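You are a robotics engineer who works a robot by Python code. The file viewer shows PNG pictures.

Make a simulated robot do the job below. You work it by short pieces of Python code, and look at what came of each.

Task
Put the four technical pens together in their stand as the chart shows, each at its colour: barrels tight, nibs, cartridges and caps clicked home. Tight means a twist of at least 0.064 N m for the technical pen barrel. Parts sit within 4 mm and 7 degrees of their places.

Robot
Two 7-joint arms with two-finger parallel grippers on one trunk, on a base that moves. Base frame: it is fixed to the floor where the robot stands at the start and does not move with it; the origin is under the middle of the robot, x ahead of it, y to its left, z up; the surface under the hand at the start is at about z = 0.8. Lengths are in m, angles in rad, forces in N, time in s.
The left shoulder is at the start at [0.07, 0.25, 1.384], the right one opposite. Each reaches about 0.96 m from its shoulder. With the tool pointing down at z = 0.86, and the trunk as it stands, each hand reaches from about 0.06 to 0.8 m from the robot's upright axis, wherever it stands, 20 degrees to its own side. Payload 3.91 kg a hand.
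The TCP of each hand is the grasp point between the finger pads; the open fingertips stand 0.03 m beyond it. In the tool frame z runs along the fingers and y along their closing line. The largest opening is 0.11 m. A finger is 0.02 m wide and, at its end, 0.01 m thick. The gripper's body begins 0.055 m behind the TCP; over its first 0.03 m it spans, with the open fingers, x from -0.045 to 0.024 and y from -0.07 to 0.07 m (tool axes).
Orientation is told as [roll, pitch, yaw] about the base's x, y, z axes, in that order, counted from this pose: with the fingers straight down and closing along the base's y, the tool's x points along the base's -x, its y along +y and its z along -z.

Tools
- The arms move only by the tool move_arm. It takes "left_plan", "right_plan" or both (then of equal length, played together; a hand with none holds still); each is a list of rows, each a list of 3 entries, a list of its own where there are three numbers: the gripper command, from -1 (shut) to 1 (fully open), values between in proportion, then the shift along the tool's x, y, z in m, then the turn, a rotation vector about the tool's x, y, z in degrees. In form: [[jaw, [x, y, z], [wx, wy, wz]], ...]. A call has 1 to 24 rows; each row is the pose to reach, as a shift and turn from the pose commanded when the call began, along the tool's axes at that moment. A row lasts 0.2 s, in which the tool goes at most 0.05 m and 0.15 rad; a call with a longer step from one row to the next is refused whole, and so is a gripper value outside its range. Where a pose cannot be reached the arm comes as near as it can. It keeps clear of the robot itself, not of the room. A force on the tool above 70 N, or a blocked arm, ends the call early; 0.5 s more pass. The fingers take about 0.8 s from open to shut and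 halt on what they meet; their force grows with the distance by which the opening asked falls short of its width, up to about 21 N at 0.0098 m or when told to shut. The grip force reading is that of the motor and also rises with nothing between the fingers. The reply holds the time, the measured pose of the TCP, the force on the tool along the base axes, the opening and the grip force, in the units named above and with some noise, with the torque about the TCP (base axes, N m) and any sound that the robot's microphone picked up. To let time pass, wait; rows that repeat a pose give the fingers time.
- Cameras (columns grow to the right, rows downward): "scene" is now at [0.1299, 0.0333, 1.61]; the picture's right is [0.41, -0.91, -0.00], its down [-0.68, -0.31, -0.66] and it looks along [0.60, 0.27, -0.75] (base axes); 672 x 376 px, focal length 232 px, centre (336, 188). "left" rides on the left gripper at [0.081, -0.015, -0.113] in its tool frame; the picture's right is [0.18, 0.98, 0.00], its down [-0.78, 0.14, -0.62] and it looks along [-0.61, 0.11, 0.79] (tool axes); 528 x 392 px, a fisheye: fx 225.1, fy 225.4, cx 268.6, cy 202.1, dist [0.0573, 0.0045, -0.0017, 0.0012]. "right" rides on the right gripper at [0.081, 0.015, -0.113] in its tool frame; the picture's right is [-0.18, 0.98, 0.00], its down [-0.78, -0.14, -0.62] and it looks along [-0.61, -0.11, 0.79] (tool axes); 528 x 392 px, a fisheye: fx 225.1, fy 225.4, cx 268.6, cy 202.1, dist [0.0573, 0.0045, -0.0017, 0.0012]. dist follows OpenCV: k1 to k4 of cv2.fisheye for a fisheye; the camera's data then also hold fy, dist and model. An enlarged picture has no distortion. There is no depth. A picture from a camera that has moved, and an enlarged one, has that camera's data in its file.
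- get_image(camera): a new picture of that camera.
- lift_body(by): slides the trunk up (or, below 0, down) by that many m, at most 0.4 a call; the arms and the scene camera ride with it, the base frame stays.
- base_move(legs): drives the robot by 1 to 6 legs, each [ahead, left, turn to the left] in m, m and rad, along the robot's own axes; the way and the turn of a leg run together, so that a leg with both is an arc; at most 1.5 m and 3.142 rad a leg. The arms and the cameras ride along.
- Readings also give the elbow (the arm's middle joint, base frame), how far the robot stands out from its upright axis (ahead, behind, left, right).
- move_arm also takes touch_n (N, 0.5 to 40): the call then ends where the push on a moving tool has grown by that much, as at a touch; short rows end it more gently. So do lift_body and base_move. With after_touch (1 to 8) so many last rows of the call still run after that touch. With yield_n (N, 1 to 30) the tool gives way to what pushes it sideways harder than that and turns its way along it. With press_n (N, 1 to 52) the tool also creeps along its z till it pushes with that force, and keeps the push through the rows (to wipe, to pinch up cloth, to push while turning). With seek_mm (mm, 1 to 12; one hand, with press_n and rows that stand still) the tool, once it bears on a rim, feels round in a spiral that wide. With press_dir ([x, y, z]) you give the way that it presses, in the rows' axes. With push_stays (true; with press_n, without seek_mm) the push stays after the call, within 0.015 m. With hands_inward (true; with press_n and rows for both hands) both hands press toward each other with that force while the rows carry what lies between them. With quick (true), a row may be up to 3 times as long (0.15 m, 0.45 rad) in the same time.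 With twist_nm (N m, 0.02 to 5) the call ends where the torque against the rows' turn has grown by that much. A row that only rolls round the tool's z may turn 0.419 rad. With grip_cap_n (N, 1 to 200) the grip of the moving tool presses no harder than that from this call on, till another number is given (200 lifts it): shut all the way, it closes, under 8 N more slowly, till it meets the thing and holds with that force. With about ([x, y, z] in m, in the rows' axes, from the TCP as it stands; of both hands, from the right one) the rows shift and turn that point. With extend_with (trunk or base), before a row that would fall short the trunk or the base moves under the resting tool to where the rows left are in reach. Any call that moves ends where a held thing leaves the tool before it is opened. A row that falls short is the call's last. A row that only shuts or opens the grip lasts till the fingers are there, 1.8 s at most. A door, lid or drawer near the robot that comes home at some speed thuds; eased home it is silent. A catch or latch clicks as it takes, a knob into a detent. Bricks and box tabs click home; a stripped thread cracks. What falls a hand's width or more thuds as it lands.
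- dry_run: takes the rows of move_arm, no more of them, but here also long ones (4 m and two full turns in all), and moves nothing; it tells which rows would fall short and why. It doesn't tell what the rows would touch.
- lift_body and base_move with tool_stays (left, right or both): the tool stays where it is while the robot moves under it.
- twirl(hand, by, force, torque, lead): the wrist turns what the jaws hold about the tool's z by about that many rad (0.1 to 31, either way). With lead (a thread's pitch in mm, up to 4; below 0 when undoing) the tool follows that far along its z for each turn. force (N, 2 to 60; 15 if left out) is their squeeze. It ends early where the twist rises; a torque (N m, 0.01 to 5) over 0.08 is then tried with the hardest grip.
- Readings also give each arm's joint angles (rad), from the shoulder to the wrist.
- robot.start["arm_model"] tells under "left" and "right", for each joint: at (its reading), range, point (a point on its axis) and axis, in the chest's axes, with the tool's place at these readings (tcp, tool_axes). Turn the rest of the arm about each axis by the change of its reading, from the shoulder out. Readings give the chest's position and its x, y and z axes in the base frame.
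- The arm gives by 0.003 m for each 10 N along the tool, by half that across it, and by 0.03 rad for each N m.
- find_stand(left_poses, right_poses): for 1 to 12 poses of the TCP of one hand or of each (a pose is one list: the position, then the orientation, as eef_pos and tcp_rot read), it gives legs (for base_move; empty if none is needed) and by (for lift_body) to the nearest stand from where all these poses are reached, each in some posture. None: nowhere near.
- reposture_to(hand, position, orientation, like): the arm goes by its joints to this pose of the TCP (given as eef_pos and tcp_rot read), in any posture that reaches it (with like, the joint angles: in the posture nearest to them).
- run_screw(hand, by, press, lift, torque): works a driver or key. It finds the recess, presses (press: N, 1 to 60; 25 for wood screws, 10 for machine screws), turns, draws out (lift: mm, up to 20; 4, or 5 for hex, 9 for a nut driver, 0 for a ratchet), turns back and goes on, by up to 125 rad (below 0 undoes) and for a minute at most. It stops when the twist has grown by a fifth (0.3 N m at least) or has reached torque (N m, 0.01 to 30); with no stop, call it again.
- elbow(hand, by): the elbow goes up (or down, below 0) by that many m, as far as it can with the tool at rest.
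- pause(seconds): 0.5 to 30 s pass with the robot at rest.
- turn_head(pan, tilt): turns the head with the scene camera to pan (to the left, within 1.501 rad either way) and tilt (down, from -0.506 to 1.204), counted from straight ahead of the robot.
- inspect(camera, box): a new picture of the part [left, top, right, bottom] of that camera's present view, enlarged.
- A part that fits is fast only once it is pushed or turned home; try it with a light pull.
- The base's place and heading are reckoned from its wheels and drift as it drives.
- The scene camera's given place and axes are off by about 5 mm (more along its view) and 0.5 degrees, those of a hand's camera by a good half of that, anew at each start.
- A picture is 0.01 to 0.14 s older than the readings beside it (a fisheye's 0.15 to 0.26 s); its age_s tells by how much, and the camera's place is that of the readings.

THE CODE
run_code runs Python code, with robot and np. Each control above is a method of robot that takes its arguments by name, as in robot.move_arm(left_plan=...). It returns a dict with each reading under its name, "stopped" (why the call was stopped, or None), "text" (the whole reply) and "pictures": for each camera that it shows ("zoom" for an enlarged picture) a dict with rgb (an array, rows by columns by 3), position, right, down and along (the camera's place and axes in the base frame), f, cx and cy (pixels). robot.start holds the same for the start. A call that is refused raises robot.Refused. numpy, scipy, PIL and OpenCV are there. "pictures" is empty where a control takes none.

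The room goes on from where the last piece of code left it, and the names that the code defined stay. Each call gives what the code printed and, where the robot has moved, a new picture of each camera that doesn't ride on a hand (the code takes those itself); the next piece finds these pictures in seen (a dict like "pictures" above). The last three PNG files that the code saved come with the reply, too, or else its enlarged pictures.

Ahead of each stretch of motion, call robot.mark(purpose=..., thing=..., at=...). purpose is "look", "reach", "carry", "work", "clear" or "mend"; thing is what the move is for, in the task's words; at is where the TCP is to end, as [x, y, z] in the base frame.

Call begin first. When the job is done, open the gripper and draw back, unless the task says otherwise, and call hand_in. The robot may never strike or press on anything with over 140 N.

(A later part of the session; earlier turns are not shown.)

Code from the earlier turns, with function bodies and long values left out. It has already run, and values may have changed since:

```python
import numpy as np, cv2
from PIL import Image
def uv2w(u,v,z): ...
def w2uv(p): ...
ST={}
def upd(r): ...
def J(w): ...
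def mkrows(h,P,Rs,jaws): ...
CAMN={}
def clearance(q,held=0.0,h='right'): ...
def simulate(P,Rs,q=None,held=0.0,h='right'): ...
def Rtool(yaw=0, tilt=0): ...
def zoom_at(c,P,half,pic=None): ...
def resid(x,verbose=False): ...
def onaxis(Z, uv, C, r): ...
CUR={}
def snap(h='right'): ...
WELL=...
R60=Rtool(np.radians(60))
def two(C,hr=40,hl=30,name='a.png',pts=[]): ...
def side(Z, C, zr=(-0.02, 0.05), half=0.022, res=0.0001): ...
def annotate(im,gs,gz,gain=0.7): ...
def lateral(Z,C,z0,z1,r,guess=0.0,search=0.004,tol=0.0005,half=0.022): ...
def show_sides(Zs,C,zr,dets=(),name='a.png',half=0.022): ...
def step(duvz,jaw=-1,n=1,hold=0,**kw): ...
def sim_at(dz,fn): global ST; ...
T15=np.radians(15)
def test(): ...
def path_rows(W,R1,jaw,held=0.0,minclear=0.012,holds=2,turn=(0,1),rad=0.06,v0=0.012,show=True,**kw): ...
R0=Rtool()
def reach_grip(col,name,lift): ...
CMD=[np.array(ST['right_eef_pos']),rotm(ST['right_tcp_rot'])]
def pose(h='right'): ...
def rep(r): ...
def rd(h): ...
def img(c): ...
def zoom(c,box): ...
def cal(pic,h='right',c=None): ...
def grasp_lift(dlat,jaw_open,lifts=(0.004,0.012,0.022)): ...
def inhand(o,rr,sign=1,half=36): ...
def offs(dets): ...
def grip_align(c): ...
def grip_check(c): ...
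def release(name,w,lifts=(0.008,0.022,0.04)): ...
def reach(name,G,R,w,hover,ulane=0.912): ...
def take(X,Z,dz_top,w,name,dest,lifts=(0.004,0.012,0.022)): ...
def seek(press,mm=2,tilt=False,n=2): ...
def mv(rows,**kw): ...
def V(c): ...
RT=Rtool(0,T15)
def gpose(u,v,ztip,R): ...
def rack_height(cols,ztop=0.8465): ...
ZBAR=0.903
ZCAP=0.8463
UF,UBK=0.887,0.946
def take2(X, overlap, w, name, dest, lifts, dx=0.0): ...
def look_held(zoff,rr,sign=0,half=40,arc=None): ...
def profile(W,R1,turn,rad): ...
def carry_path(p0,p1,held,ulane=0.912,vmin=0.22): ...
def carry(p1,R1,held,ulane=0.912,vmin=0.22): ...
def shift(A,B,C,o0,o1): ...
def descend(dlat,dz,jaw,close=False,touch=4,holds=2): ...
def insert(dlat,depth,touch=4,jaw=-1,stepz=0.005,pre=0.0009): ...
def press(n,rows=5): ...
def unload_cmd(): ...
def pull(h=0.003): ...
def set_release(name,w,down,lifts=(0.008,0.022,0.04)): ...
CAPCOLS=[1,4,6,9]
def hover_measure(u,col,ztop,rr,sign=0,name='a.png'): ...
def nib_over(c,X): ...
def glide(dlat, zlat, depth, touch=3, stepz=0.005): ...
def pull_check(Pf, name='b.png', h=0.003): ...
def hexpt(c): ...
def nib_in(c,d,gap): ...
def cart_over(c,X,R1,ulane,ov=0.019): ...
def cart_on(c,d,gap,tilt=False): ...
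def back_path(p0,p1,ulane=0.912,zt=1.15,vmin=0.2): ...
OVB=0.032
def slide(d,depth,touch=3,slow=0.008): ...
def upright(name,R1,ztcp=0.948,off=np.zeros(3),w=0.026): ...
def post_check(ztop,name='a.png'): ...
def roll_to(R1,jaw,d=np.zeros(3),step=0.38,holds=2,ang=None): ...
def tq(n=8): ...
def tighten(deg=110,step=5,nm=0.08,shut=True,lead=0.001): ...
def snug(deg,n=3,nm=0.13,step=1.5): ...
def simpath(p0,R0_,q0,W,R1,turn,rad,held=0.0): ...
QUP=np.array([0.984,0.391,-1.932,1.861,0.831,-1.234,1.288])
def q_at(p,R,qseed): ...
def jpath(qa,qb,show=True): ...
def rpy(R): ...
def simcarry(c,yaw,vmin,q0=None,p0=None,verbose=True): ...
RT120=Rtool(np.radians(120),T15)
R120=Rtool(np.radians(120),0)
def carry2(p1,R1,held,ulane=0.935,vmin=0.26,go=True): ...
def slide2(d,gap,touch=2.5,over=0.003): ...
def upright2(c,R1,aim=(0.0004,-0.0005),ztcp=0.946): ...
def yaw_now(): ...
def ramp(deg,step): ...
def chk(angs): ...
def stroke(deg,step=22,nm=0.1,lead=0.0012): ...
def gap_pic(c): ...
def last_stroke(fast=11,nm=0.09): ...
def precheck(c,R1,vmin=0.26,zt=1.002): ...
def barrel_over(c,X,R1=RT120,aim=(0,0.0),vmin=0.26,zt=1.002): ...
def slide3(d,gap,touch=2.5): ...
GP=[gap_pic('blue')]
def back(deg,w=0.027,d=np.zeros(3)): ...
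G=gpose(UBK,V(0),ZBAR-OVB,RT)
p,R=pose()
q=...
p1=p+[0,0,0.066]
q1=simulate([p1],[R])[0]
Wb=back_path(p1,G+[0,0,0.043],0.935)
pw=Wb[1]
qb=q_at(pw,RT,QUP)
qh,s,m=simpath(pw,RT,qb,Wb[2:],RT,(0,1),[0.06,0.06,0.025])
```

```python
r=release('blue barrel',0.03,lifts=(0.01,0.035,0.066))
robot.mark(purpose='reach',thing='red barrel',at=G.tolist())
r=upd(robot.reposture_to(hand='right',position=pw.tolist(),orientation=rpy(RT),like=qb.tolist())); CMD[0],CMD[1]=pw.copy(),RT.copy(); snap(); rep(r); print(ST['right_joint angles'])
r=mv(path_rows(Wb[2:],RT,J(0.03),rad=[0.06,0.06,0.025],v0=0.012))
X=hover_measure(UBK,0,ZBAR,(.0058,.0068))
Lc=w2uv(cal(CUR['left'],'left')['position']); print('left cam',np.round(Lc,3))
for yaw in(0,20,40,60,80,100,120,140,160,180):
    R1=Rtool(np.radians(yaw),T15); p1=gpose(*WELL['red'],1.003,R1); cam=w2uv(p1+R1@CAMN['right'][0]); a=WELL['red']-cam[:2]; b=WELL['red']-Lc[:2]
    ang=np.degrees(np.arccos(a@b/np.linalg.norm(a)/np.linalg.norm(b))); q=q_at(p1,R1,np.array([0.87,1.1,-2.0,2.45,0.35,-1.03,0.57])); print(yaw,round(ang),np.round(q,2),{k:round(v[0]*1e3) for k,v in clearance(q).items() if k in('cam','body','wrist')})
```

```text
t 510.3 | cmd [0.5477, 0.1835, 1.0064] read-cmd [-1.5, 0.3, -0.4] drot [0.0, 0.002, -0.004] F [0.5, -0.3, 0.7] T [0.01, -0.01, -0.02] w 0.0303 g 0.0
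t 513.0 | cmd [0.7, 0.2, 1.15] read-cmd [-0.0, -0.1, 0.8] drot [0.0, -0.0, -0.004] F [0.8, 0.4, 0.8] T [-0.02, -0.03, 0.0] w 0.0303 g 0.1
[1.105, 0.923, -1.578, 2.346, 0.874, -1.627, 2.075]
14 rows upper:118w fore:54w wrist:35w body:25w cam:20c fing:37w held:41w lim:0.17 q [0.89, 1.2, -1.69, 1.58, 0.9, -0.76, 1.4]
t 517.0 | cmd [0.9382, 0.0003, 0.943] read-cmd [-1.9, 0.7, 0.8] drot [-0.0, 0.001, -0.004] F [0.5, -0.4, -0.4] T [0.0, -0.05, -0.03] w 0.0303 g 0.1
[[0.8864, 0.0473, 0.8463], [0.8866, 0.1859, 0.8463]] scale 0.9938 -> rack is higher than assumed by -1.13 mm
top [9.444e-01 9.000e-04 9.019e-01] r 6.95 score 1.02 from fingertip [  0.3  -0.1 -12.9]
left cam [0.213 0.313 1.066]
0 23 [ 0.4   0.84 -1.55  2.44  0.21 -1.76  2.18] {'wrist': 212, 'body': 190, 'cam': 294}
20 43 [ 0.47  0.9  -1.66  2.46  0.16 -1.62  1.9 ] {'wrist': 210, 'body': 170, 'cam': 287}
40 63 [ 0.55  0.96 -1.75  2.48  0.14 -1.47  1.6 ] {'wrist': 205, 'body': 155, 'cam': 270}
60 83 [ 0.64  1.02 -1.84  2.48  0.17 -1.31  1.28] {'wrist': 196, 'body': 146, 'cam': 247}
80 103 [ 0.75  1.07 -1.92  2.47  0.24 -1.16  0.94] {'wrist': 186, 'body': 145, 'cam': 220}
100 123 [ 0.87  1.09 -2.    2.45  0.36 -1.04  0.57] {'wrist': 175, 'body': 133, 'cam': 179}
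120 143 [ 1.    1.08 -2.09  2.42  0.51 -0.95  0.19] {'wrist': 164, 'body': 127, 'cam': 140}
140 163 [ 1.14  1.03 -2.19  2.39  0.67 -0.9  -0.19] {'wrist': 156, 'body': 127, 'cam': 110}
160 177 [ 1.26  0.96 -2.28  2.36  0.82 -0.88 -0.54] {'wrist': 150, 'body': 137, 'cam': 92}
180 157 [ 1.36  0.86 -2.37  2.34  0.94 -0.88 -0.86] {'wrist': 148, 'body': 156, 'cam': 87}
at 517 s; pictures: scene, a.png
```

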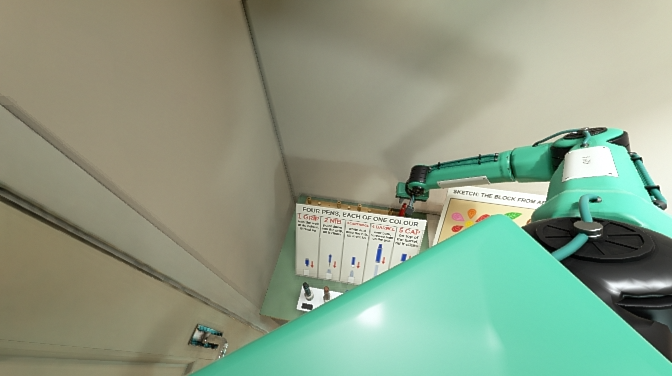

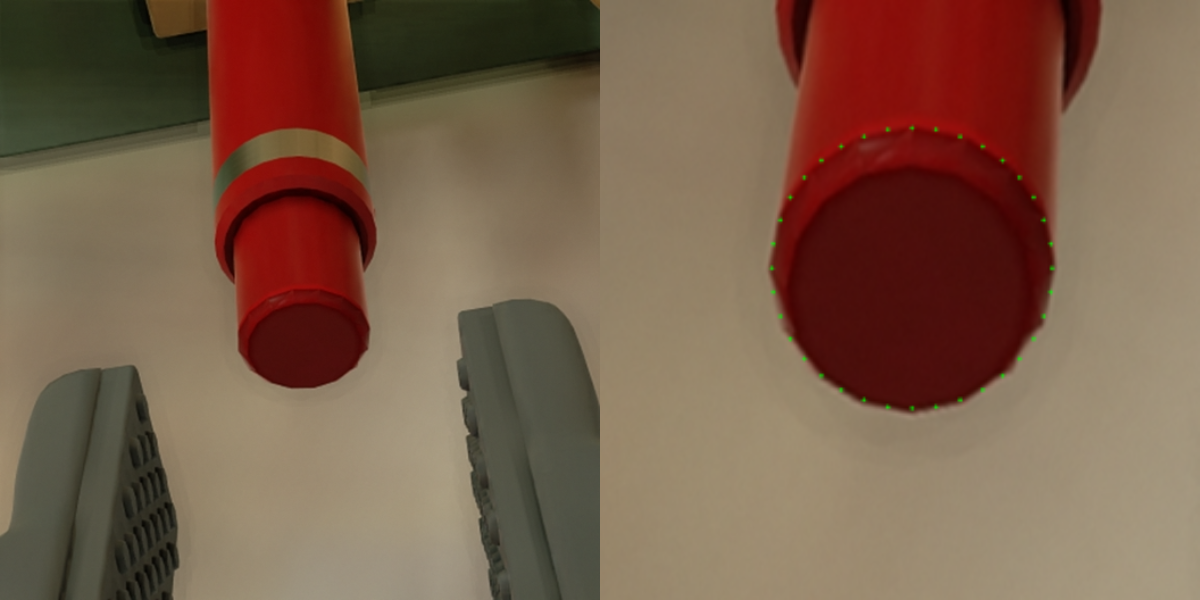

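```python
def carry_path(p0,p1,held,ulane=0.912,vmin=0.22,up=None):
    a,b=w2uv(p0),w2uv(p1); zt=1.072+0.035+max(held,0.03); up=UP[0] if up is None else up
    vm=max(a[1]+0.6*(b[1]-a[1]),vmin); f=lambda t:a[1]+t*(vm-a[1])
    W=[(ulane,a[1],max(a[2]+0.04,0.935)),(ulane,f(0.08),zt-0.11),(0.83,f(0.55),zt),(0.715,vm,zt),(b[0]+0.004+0.3*(0.04-up),b[1]+0.02*(vm-b[1]),min(zt-0.04,b[2]+up)),b]
    return [uv2w(*w) for w in W]
UP=[0.022]; best=None
for vm in (0.14,0.16,0.18,0.2,0.22,0.26):
    try: print(vm,end=' '); carry2(gpose(*WELL['red'],1.004,RT120),RT120,0.093,vmin=vm,go=False); best=best or vm
    except AssertionError: print('   no')
print(best)
```

```text
0.14 22 rows upper:160w fore:56w wrist:38w body:28w cam:19c fing:40w held:30c lim:-0.01 [0.87, 1.11, -1.94, 2.42, 0.53, -0.99, 0.11] turn starts at [0.912 0.026 1.111]
   no
0.16 22 rows upper:158w fore:56w wrist:38w body:28w cam:19c fing:40w held:30c lim:-0.00 [0.88, 1.11, -1.95, 2.42, 0.53, -0.98, 0.12] turn starts at [0.911 0.03  1.113]
   no
0.18 22 rows upper:146w fore:56w wrist:38w body:28w cam:20c fing:40w held:30c lim:0.01 [0.89, 1.1, -1.97, 2.42, 0.53, -0.98, 0.12] turn starts at [0.91  0.035 1.115]
   no
0.2 22 rows upper:136w fore:56w wrist:38w body:28w cam:20c fing:40w held:30c lim:0.02 [0.9, 1.1, -1.98, 2.42, 0.53, -0.98, 0.13] turn starts at [0.909 0.04  1.117]
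   no
0.22 22 rows upper:127w fore:56w wrist:38w body:28w cam:20c fing:40w held:30c lim:0.02 [0.91, 1.1, -1.99, 2.42, 0.53, -0.98, 0.13] turn starts at [0.907 0.045 1.119]
   no
0.26 22 rows upper:112w fore:56w wrist:38w body:28w cam:20c fing:40w held:31c lim:0.03 [0.94, 1.1, -2.02, 2.42, 0.52, -0.97, 0.15] turn starts at [0.903 0.058 1.123]
   no
None
at 517 s; pictures: none, as the robot has not moved
```

```python
_cp=carry_path
def carry_path(p0,p1,held,ulane=0.912,vmin=0.22):
    a,b=w2uv(p0),w2uv(p1); zt=1.072+0.035+max(held,0.03); vm=max(a[1]+0.6*(b[1]-a[1]),vmin); f=lambda t:a[1]+t*(vm-a[1])
    W=[(ulane,a[1],max(a[2]+0.04,0.935)),(ulane,f(0.08),zt-0.11),(0.83,f(0.55),zt),(0.735,vm,zt),(b[0]+0.05,b[1]+0.2*(vm-b[1]),b[2]+0.04),b]
    return [uv2w(*w) for w in W]
best=None
for vm in (0.16,0.18,0.2,0.22):
    try: print(vm,end=' '); carry2(gpose(*WELL['red'],1.005,RT120),RT120,0.093,vmin=vm,go=False); best=best or vm
    except AssertionError: print('   no')
print(best)
```

```text
0.16 22 rows upper:159w fore:56w wrist:38w body:28w cam:19c fing:40w held:27c lim:0.03 [0.88, 1.11, -1.95, 2.43, 0.53, -0.99, 0.11] turn starts at [0.912 0.029 1.112]
   no
0.18 22 rows upper:148w fore:56w wrist:38w body:28w cam:20c fing:40w held:28c lim:0.04 [0.89, 1.11, -1.96, 2.43, 0.53, -0.98, 0.12] turn starts at [0.911 0.034 1.114]
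0.2 22 rows upper:139w fore:56w wrist:38w body:28w cam:20c fing:40w held:28c lim:0.05 [0.9, 1.11, -1.97, 2.43, 0.53, -0.98, 0.12] turn starts at [0.909 0.039 1.116]
0.22 22 rows upper:129w fore:56w wrist:38w body:28w cam:20c fing:40w held:28c lim:0.06 [0.91, 1.1, -1.98, 2.43, 0.53, -0.98, 0.13] turn starts at [0.908 0.045 1.118]
0.18
at 517 s; pictures: none, as the robot has not moved
```

```python
A,B,C=barrel_over('red',X,vmin=0.22,zt=1.005,aim=(0.0005,0.0))
```

```text
descent upper:162w fore:55w wrist:36w body:27w cam:30c fing:39w held:43w lim:0.86
22 rows upper:129w fore:56w wrist:38w body:28w cam:20c fing:40w held:28c lim:0.06 [0.91, 1.1, -1.98, 2.43, 0.53, -0.98, 0.13] turn starts at [0.908 0.045 1.118]
t 519.6 | cmd [0.9392, 0.0002, 0.898] read-cmd [-0.1, 1.2, -0.9] drot [-0.0, 0.001, -0.004] F [0.5, -0.6, 0.5] T [0.01, -0.01, -0.02] w 0.0303 g 0.1
t 521.3 | cmd [0.9392, 0.0002, 0.938] read-cmd [-0.8, 1.1, 1.1] drot [0.001, 0.004, -0.003] F [-1.4, 0.2, -0.2] T [0.03, 0.0, 0.0] w 0.0171 g 20.9
held top from fingertip [-1.81 -0.26 32.  ] r 7.01
22 rows upper:131w fore:56w wrist:37w body:27w cam:19c fing:39w held:27c lim:0.06 [0.88, 1.11, -1.95, 2.42, 0.53, -0.98, 0.11] turn starts at [0.91  0.043 1.115]
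t 527.0 | cmd [0.5524, 0.1108, 1.034] read-cmd [0.6, 0.3, -0.6] drot [0.003, 0.003, -0.0] F [-0.4, 0.2, -0.2] T [-0.02, -0.06, 0.03] w 0.0171 g 20.9
at 527 s; pictures: scene, a.png, b.png, c.png
```

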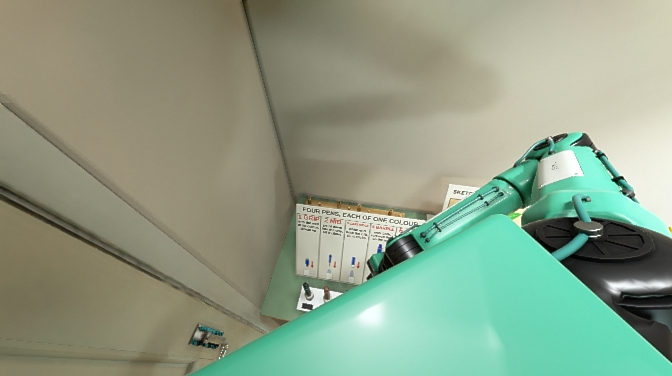

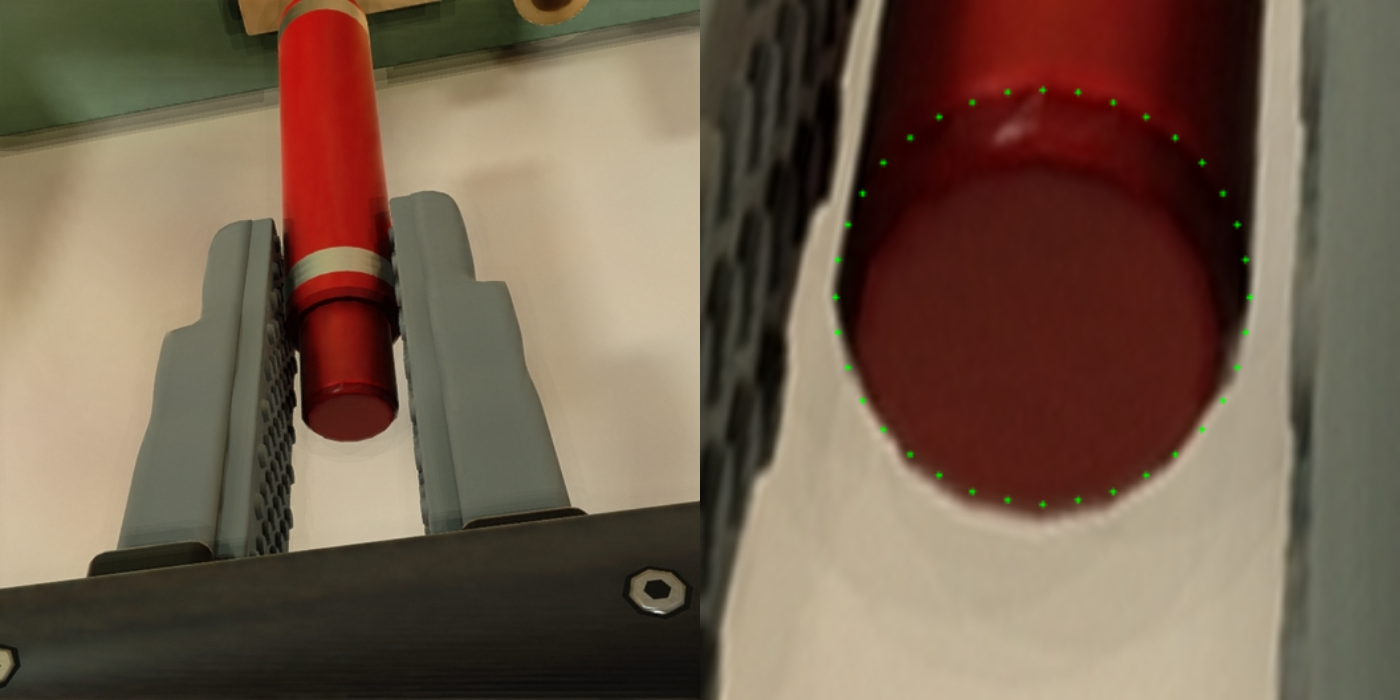

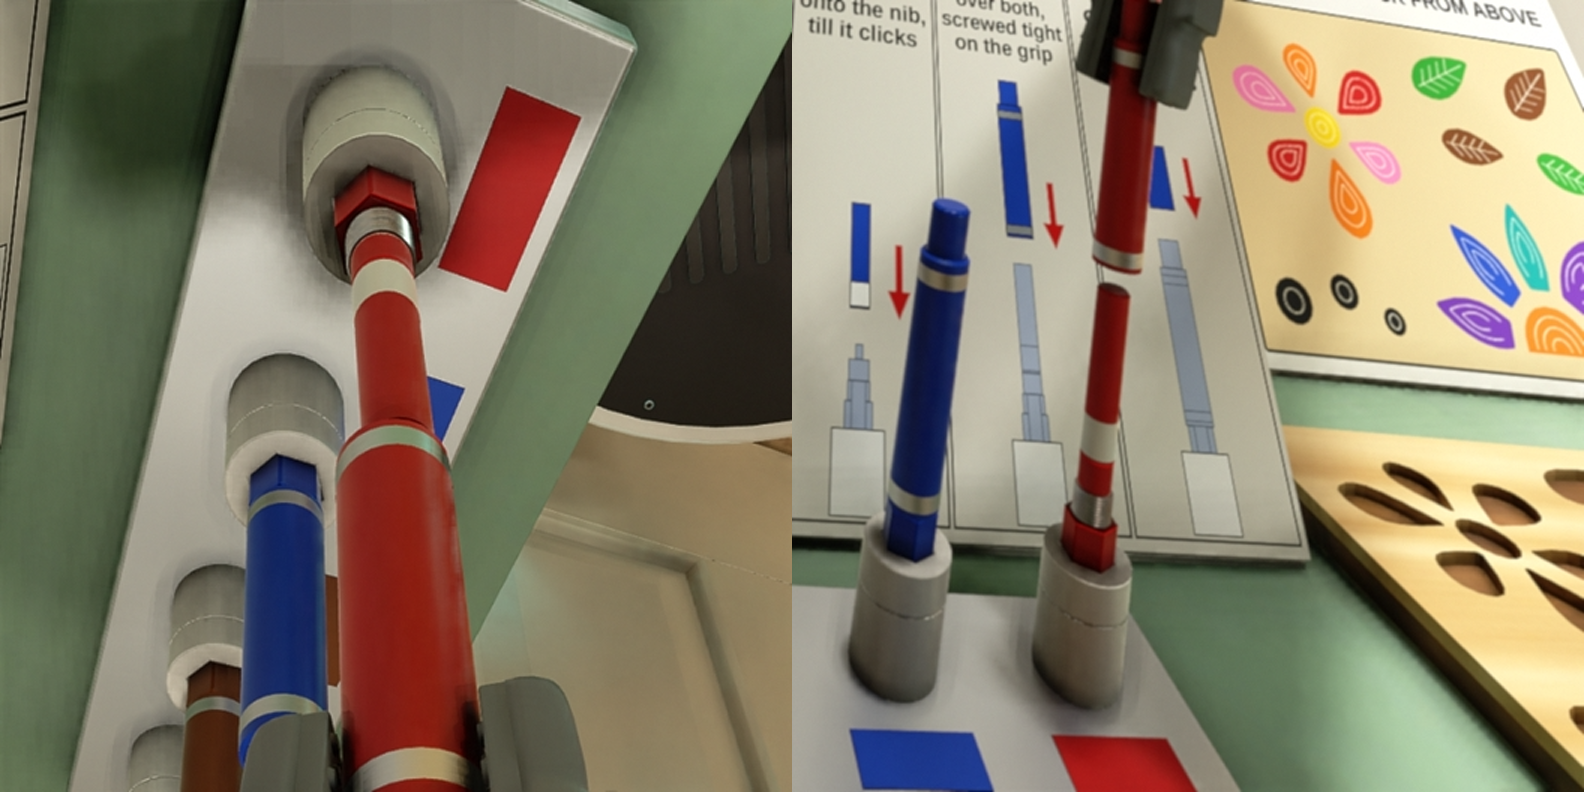

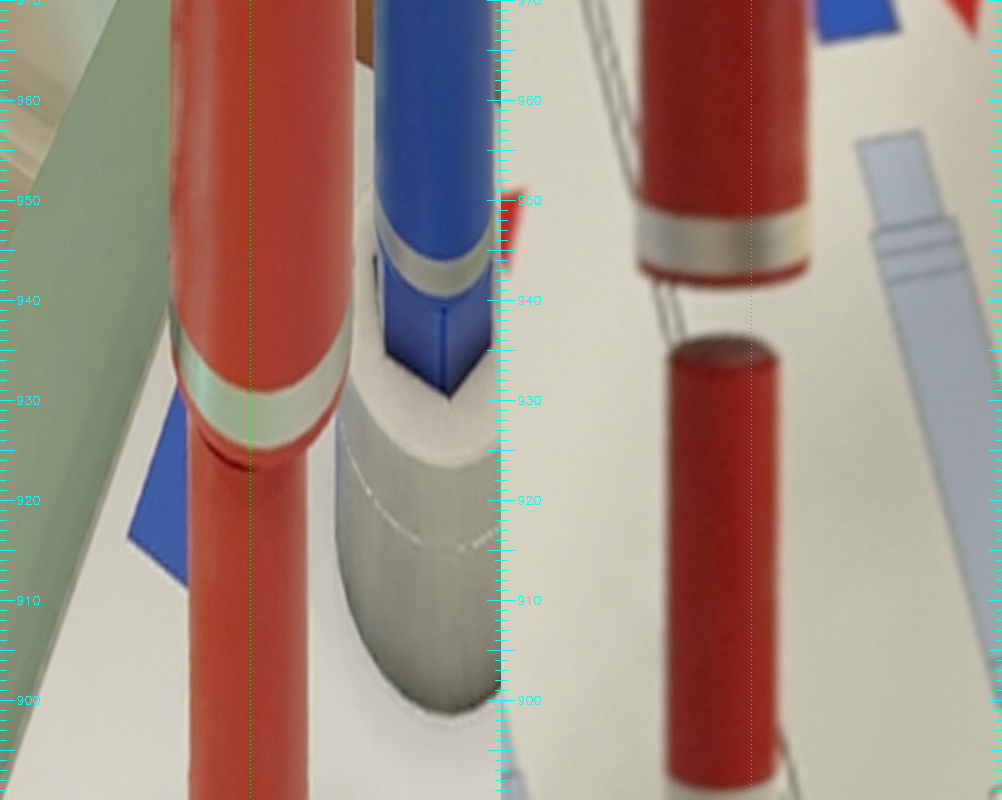

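```python
d=shift(A,B,C,1.4,-0.05)*0.92
r,went=slide3(d,0.0072)
C=uv2w(*WELL['red'],0.875 if went>0.03 else 0.93); A,B=two(C,45,45,'b.png'); show_sides((A,B),C,(-0.03,0.04),half=0.025,name='c.png')
```

```text
shift [-2.09  1.17  0.  ]
t 531.4 | cmd [0.5505, 0.1119, 0.9668] read-cmd [-0.3, 0.5, -0.4] drot [0.003, 0.003, -0.0] F [-1.3, -0.5, 0.1] T [-0.04, -0.01, 0.03] w 0.0171 g 21.0
went 67.0 of 67.2
at 531 s; pictures: scene, b.png, c.png
```

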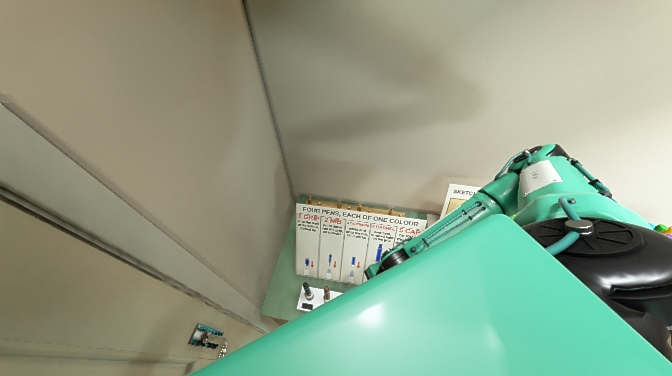

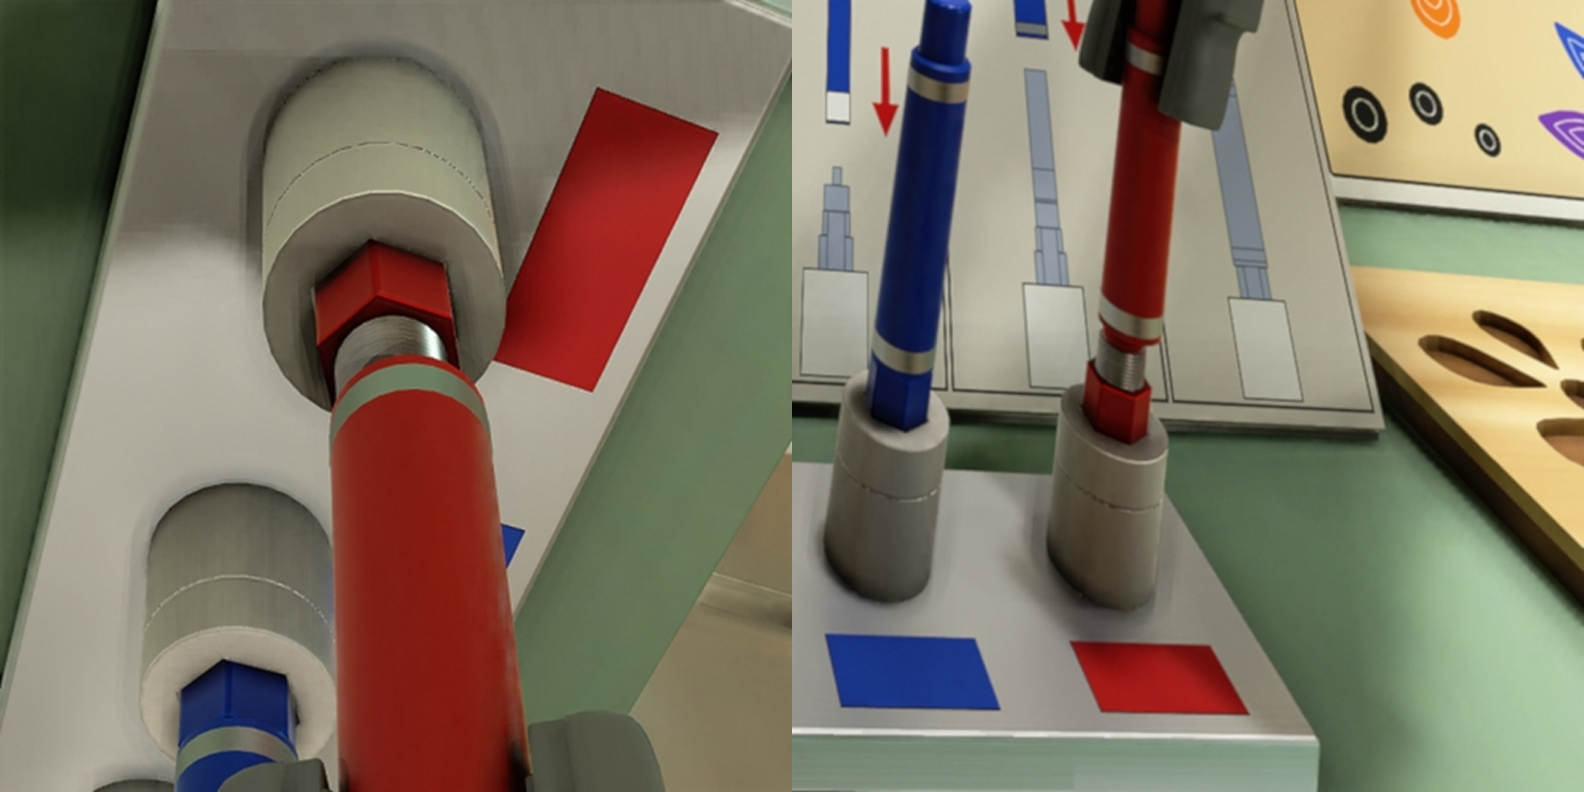

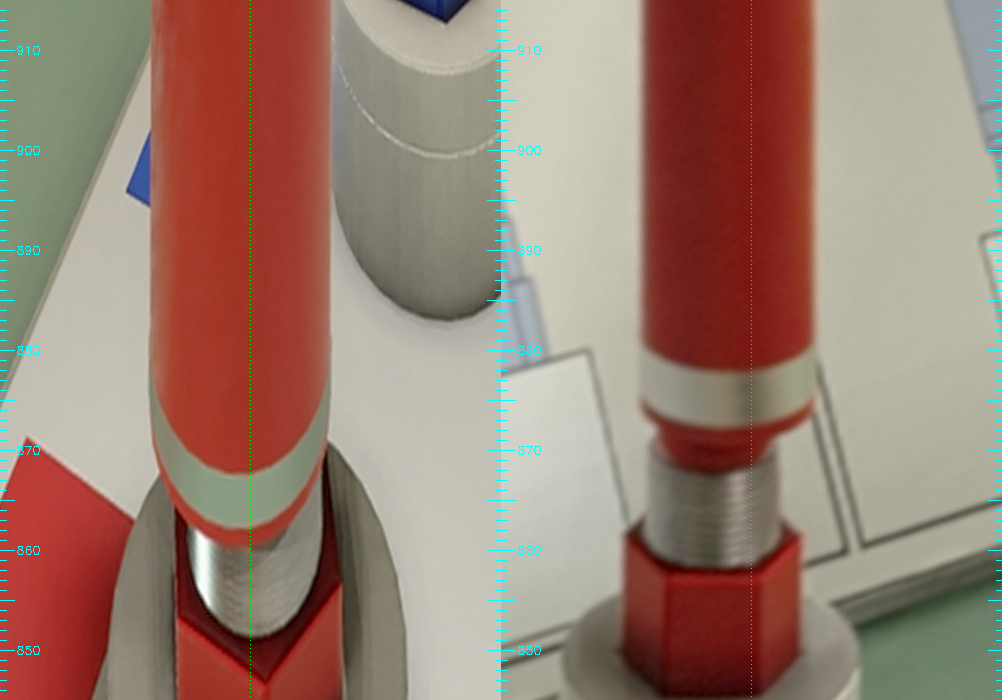

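```python
d=shift(A,B,C,-1.45,1.55)*0.9
r=insert(d,0.015,touch=2.5,stepz=0.0015,pre=0.002)
A,B=two(C,45,45,'b.png'); show_sides((A,B),C,(-0.03,0.04),half=0.025,name='c.png')
```

```text
shift [1.07 1.17 0.  ]
t 534.3 | cmd [0.5514, 0.1129, 0.9563] read-cmd [-0.4, -1.3, -0.4] drot [0.004, 0.004, 0.001] F [0.3, 0.8, 0.9] T [0.02, 0.0, -0.02] w 0.0171 g 21.4
   >> stopped in row 12 (right hand): the force on the tool changed by as much as was asked; the commanded pose now lies on the row's line, as far along as the tool got
at 534 s; pictures: scene, b.png, c.png
```

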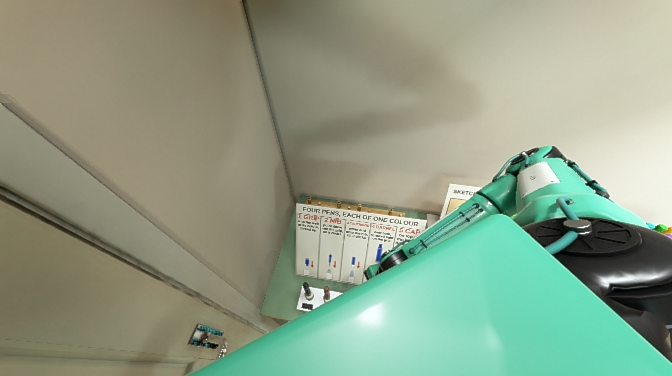

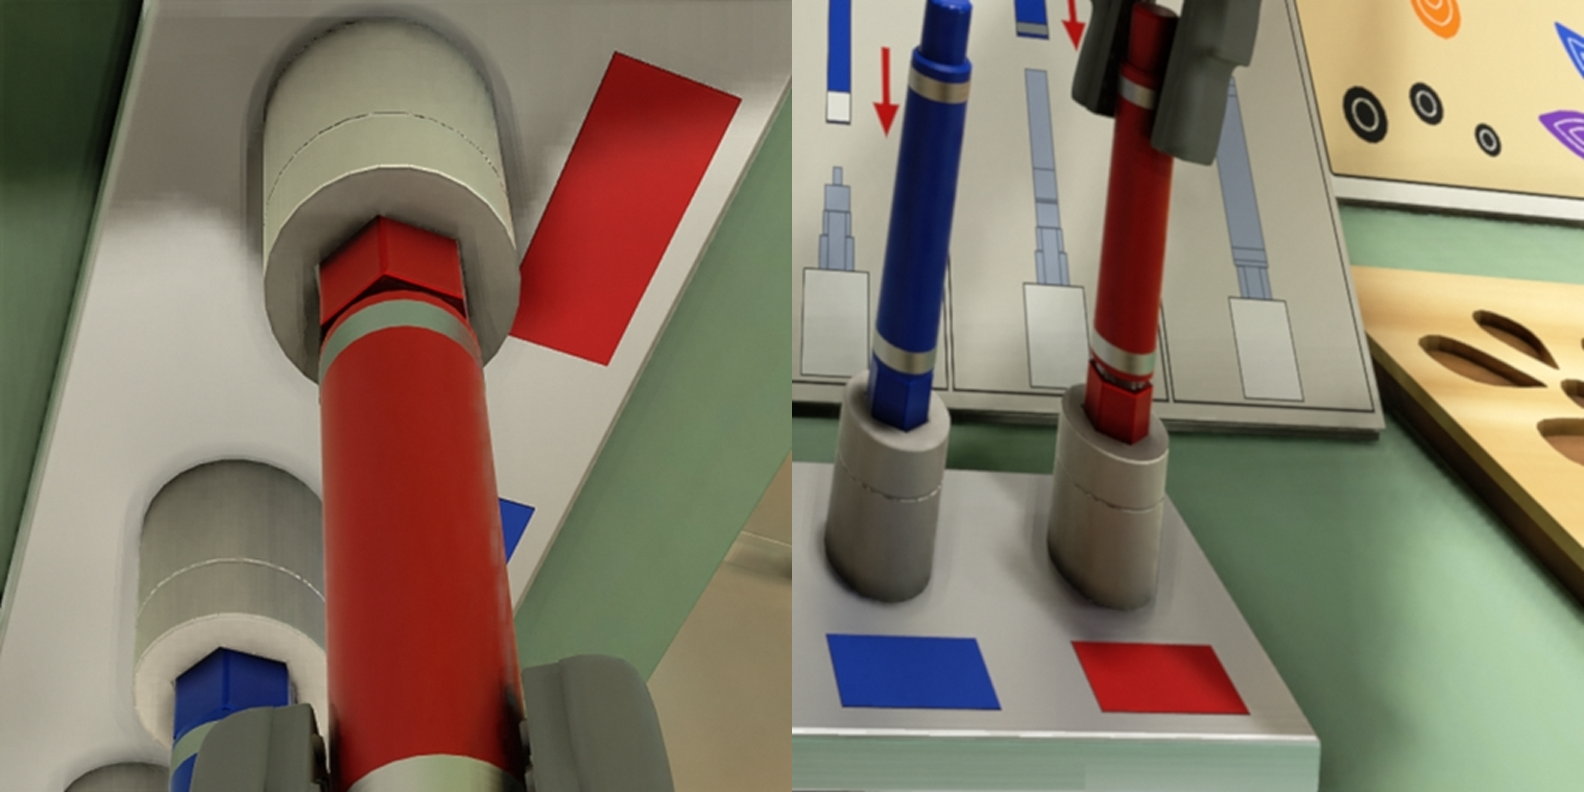

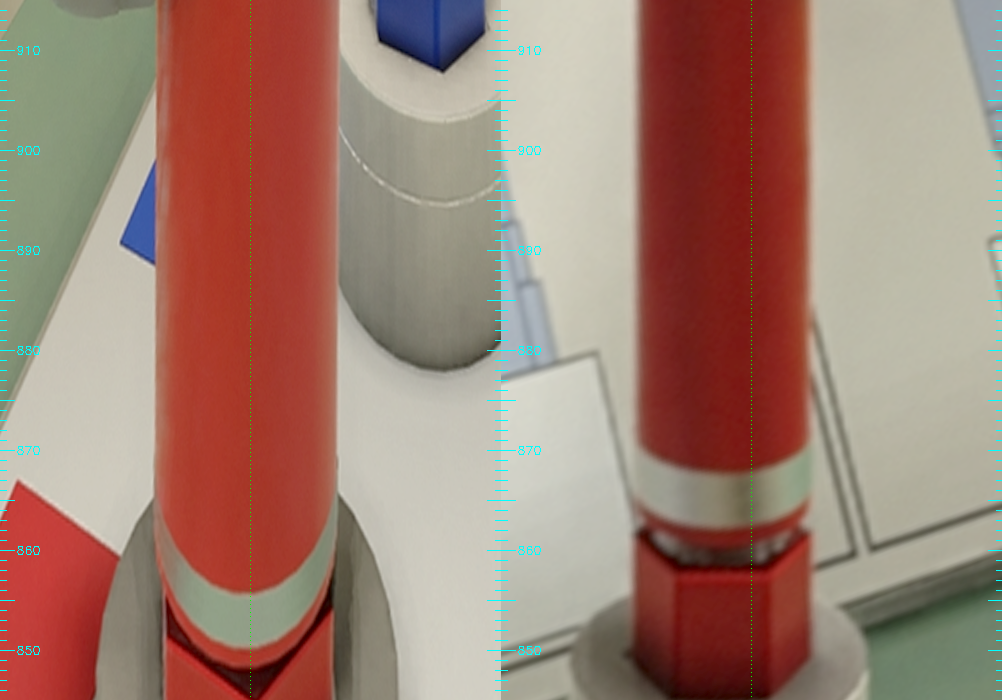

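```python
o=upright2('red',R120,aim=(0.0004,0.0003)); print(ST['right_joint angles'])
print(robot.dry_run(right_plan=[[-1,[0,0,0],[0,0,float(a)]] for a in ramp(165,22)])['text'])
```

```text
off [ 0.9 -1.8  0. ]
upper:153w fore:123c wrist:125c body:88c cam:101c fing:93c held:117c lim:0.29
t 536.0 | cmd [0.5484, 0.1178, 0.946] read-cmd [0.3, 0.1, -1.2] drot [-0.002, 0.001, -0.001] F [0.1, -0.1, 0.3] T [0.04, -0.04, -0.02] w 0.0273 g 0.1
post top from tool axis [ 0.08 -1.7   0.  ] tool xy [1.52 0.78] r 6.86
[0.806, 0.846, -1.995, 2.19, 0.497, -1.203, 0.225]
every row is in reach
at 536 s; pictures: scene, a.png
```

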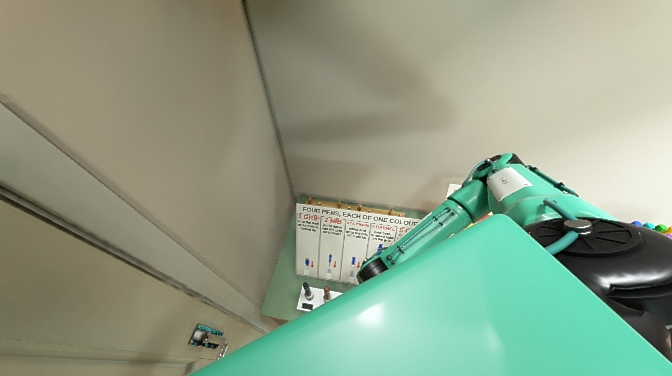

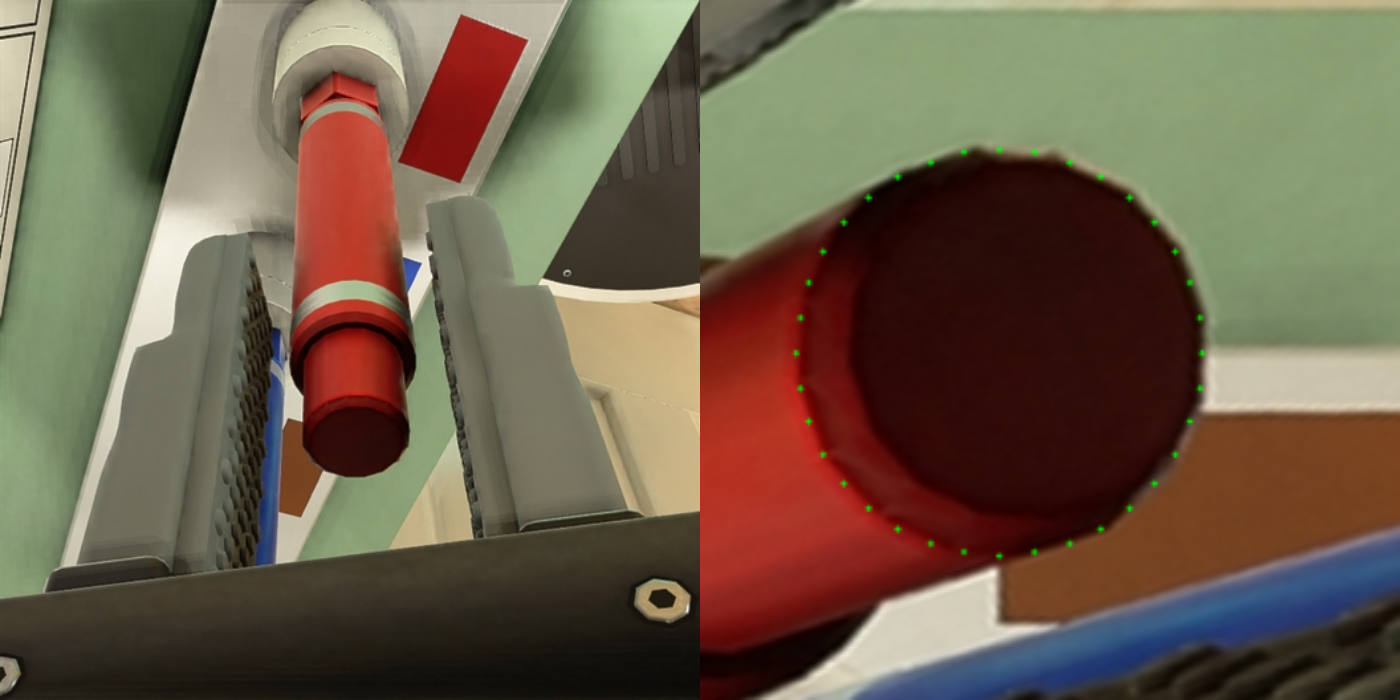

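```python
p,R=pose(); d=R@np.array([0.0013,0.0004,0])
r=mv(mkrows('right',[p+d*0.5,p+d],[R]*2,[J(0.027)]*2))
TOT=[0.0]; GP=[gap_pic('red')]
r=stroke(155,lead=0.003)
for k in range(4):
    if r['stopped']: break
    F=np.array(r['right_wrist_force']); T=np.array(r['right_torque']); Fl=np.r_[-T[1],T[0],0]/0.09; dd=Fl*0.0002 if np.linalg.norm(Fl)>1.2 else Fl*0
    back(190,d=dd); r=stroke(190)
    if k==0: GP.append(gap_pic('red'))
GP.append(gap_pic('red')); Image.fromarray(np.hstack(GP)).save('b.png'); print(yaw_now(),ST['right_joint angles'])
```

```text
t 536.7 | cmd [0.5487, 0.1165, 0.946] read-cmd [-0.3, 0.6, -2.0] drot [-0.001, 0.004, 0.001] F [-0.3, 0.6, 0.8] T [-0.01, -0.02, -0.01] w 0.0273 g 0.1
t 539.5 | cmd [0.5487, 0.1165, 0.9447] read-cmd [-0.8, 0.7, 0.2] drot [-0.001, -0.002, -0.003] F [1.1, -0.1, 1.6] T [0.04, -0.03, 0.03] w 0.0173 g 21.3
   total 155
t 542.6 | cmd [0.5487, 0.1165, 0.9447] read-cmd [-0.0, 1.2, -1.7] drot [-0.0, 0.0, 0.005] F [0.3, -0.2, 0.3] T [-0.02, 0.01, -0.04] w 0.0274 g 0.1
t 545.5 | cmd [0.5487, 0.1165, 0.9441] read-cmd [-1.0, 0.1, -1.0] drot [0.003, 0.001, -0.002] F [-0.8, -0.6, 0.7] T [0.01, 0.07, 0.01] w 0.0172 g 20.8
   total 346
t 548.5 | cmd [0.5487, 0.1165, 0.9441] read-cmd [-0.7, -0.1, -1.3] drot [-0.0, -0.001, 0.003] F [-0.4, -0.4, 0.0] T [-0.01, 0.0, -0.03] w 0.0272 g 0.1
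t 551.3 | cmd [0.5487, 0.1165, 0.9434] read-cmd [-1.0, -0.3, -0.5] drot [0.007, 0.004, -0.005] F [-0.8, 2.2, -0.4] T [0.24, 0.01, 0.01] w 0.0168 g 20.7
   total 536
t 554.2 | cmd [0.5487, 0.117, 0.9434] read-cmd [-0.6, 0.1, -0.9] drot [0.003, -0.0, -0.002] F [0.2, -1.0, 0.1] T [0.0, 0.02, 0.06] w 0.0271 g 0.1
t 557.0 | cmd [0.5487, 0.117, 0.9428] read-cmd [0.0, 0.6, -0.6] drot [-0.001, -0.0, -0.003] F [-0.7, -0.6, 1.2] T [-0.05, 0.02, 0.02] w 0.017 g 21.2
   total 726
t 559.9 | cmd [0.5487, 0.117, 0.9428] read-cmd [1.2, 1.1, -0.9] drot [0.002, 0.0, 0.002] F [-0.1, -0.2, 0.2] T [0.02, 0.0, 0.0] w 0.0275 g 0.0
t 562.8 | cmd [0.5487, 0.117, 0.9422] read-cmd [0.1, 0.3, -1.4] drot [0.002, 0.003, -0.0] F [-0.1, -1.3, 1.5] T [0.0, -0.01, 0.01] w 0.0173 g 21.0
   total 916
-35.00772128249329 [0.197, 0.876, -1.288, 2.18, 0.419, -1.377, 2.534]
at 563 s; pictures: scene, b.png
```

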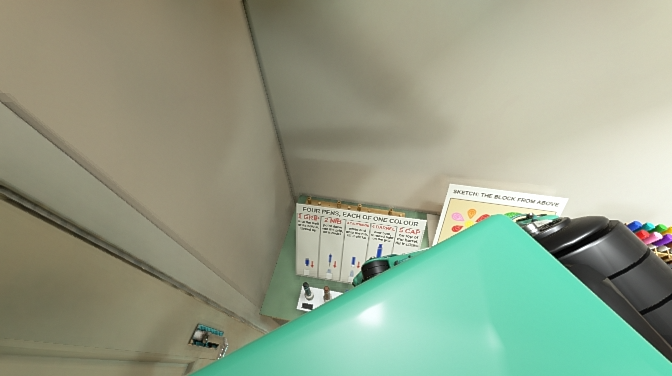

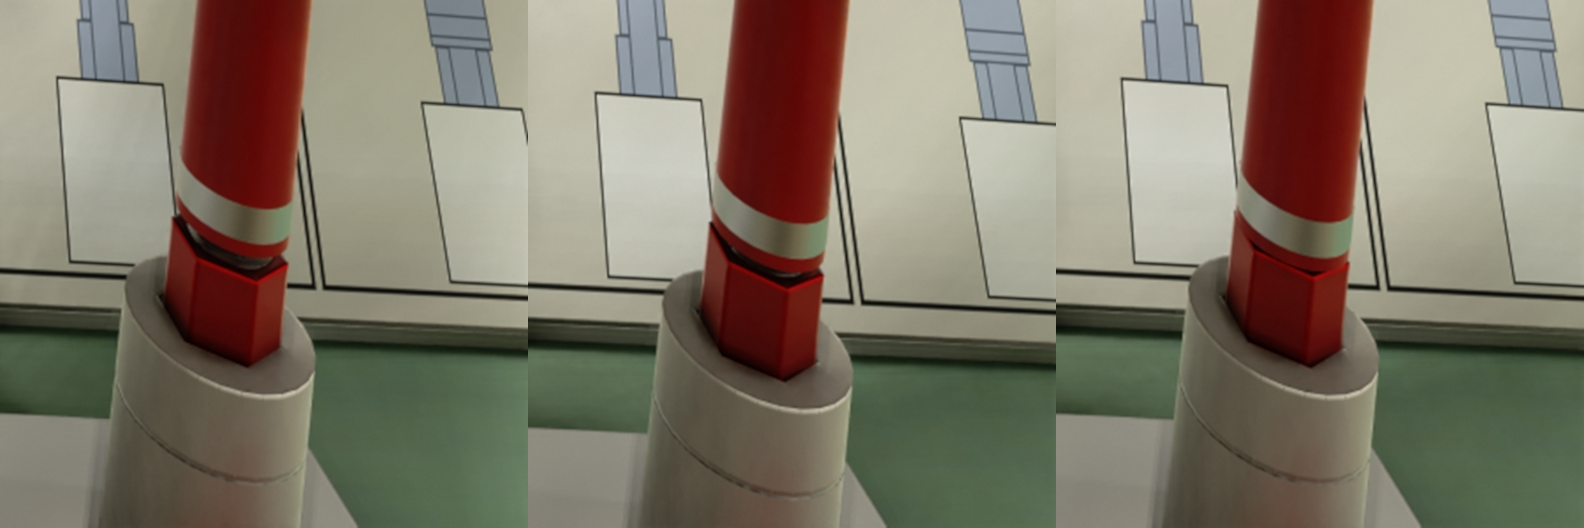

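```python
back(190); r=last_stroke()
if r['stopped'] and TOT[0]>1060: snug(10,n=3,nm=0.16,step=2)
GP.append(gap_pic('red')); Image.fromarray(np.hstack(GP[-2:])).save('b.png'); print(ST['right_joint angles'])
```

```text
t 565.8 | cmd [0.5487, 0.117, 0.9422] read-cmd [0.6, 0.2, -1.1] drot [-0.0, 0.002, -0.0] F [-0.5, -0.5, -0.8] T [0.0, 0.0, 0.03] w 0.0273 g 0.0
t 571.0 | cmd [0.5492, 0.1178, 0.9404] read-cmd [0.0, 0.0, 0.0] drot [0.0, 0.0, 0.0] F [-1.4, 0.6, 1.6] T [-0.04, 0.08, -0.03] w 0.017 g 20.8
   >> stopped in row 21 (right hand): the torque grew by the amount asked; the commanded pose is now the measured one
   total 1081 yaw -10
t 573.1 | cmd [0.5492, 0.1178, 0.9404] read-cmd [-0.0, -0.1, 0.0] drot [0.002, 0.0, 0.009] F [0.1, 0.3, 2.8] T [-0.01, 0.02, 0.08] w 0.017 g 21.1
turned 9.9 Tz [0.08, 0.09, 0.11, 0.12] mean 0.1 [0.2, 0.44, 1.21]
[0.236, 0.881, -1.332, 2.178, 0.429, -1.365, 2.292]
at 575 s; pictures: scene, b.png
```

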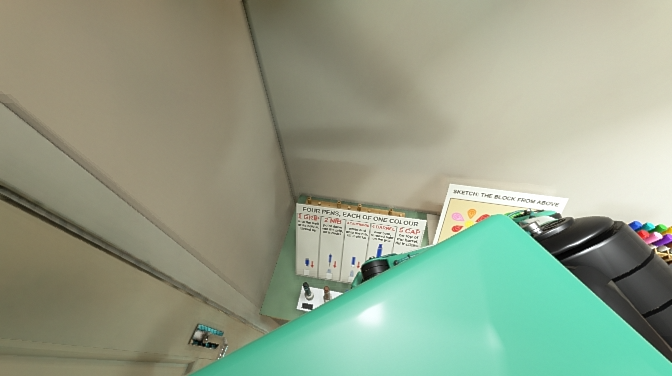

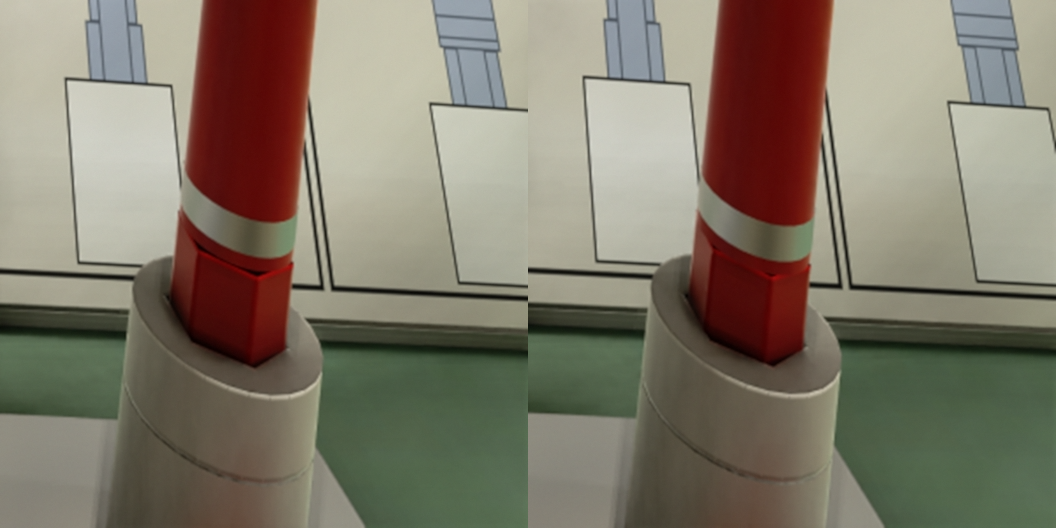

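```python
carry_path=_cp; UP=[0.035]; OVC=0.021
G=gpose(UF,V(1),ZCAP-OVC,R0)
p,R=pose(); p1=p+[0,0,0.055]; q1=simulate([p1],[R])[0]
q,s,m=simpath(p1,R,q1,back_path(p1,G+[0,0,OVC+0.011],0.914),R0,(0.08,0.55),[0.025,0.06,0.06,0.06,0.025]); print(np.round(q1,2),np.round(q,2),s)
q2,s2,m2=simulate([G+[0,0,0.02],G],[R0,R0],q=q); print(s2)
p3=gpose(*WELL['brown'],0.981,R60); print(simpath(G+[0,0,0.03],R0,q,carry_path(G+[0,0,0.03],p3,0.05,0.914,0.22),R60,(0.42,0.92),[0.025,0.06,0.06,0.06,0.03],held=0.03)[:2])
print(CAPCOLS)
```

```text
[ 0.27  0.92 -1.3   2.32  0.5  -1.48  2.32] [ 0.46  1.   -1.1   1.44  1.05 -1.02  1.08] upper:163w fore:28w wrist:30w body:33w cam:20c fing:47c held:49c lim:0.13
upper:201c fore:26c wrist:57w body:60w cam:26c fing:95w held:97w lim:1.01
(array([ 0.6318114 ,  0.60526112, -1.48002172,  2.14738981,  0.68461731,
       -1.59456829,  1.07829003]), 'upper:85c fore:28w wrist:30w body:33w cam:20c fing:54c held:28c lim:0.27')
[1, 4, 6, 9]
at 575 s; pictures: none, as the robot has not moved
```

```python
p1=p+[0,0,0.066]; q1=simulate([p1],[R])[0]
Wb=back_path(p1,G+[0,0,OVC+0.011],0.914); pw=Wb[1]; qb=q_at(pw,R0,QUP); print(np.round(w2uv(pw),3),np.round(qb,2)); jpath(q1,qb)
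qh,s,m=simpath(pw,R0,qb,Wb[2:],R0,(0,1),[0.06,0.06,0.025]); print(np.round(qh,2),s); assert m>0.015 and float(s.split('lim:')[1])>0.05
r=release('red barrel',0.03,lifts=(0.01,0.035,0.066))
robot.mark(purpose='reach',thing='brown cap',at=G.tolist())
r=upd(robot.reposture_to(hand='right',position=pw.tolist(),orientation=rpy(R0),like=qb.tolist())); CMD[0],CMD[1]=pw.copy(),R0.copy(); snap(); rep(r); print(ST['right_joint angles'])
r=mv(path_rows(Wb[2:],R0,J(0.03),rad=[0.06,0.06,0.025],v0=0.012))
X=hover_measure(UF,1,ZCAP,(.0046,.0054),sign=-1)
Image.fromarray(CUR['right']['rgb']).save('b.png')
snap('left'); Z=zoom_at('left',uv2w(0.548,0.22,0.90),90,CUR['left']); Image.fromarray(Z['rgb'][::-1,::-1]).save('c.png')
```

```text
[0.7   0.198 1.15 ] [ 1.19  0.98 -1.59  2.26  1.19 -1.45  1.93]
[[0.546, 0.116, 1.008, 0.0], [0.562, 0.126, 1.017, 0.0], [0.579, 0.136, 1.026, 0.0], [0.595, 0.146, 1.038, 0.0], [0.611, 0.155, 1.05, nan], [0.627, 0.163, 1.064, nan], [0.642, 0.171, 1.079, nan], [0.657, 0.178, 1.096, nan], [0.671, 0.184, 1.113, nan], [0.684, 0.19, 1.132, nan], [0.697, 0.196, 1.152, nan]]
{'upper': 116, 'fore': 131, 'wrist': 120, 'body': 92, 'cam': 201, 'fing': 75, 'held': 81}
[ 0.87  1.04 -1.71  1.44  1.23 -0.81  1.21] upper:120w fore:28w wrist:30w body:33w cam:20c fing:47c held:49c lim:0.27
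t 576.4 | cmd [0.5492, 0.1178, 1.0064] read-cmd [-0.3, -0.6, -0.1] drot [0.003, -0.002, 0.003] F [0.6, -0.9, 0.2] T [0.0, 0.01, -0.01] w 0.0302 g 0.0
t 579.0 | cmd [0.7, 0.1978, 1.15] read-cmd [0.6, 1.9, 0.3] drot [-0.004, 0.002, -0.001] F [0.0, 0.8, 0.6] T [0.03, 0.01, -0.01] w 0.0302 g 0.0
[1.14, 0.984, -1.543, 2.26, 1.176, -1.471, 1.925]
14 rows upper:120w fore:28w wrist:30w body:33w cam:21c fing:47c held:49c lim:0.26 q [0.83, 1.04, -1.66, 1.45, 1.21, -0.82, 1.2]
t 582.3 | cmd [0.887, 0.0463, 0.8873] read-cmd [0.7, 0.1, -1.6] drot [-0.002, 0.002, -0.001] F [-0.1, 0.5, 0.7] T [0.01, 0.01, 0.0] w 0.0302 g 0.0
[[0.8859, 0.0472, 0.8463], [0.8857, 0.1855, 0.8463]] scale 0.9915 -> rack is higher than assumed by -1.28 mm
top [0.8866 0.0471 0.845 ] r 5.08 score 1.85 from fingertip [ -1.1   0.8 -10.7]
at 582 s; pictures: scene, a.png, b.png, c.png
```

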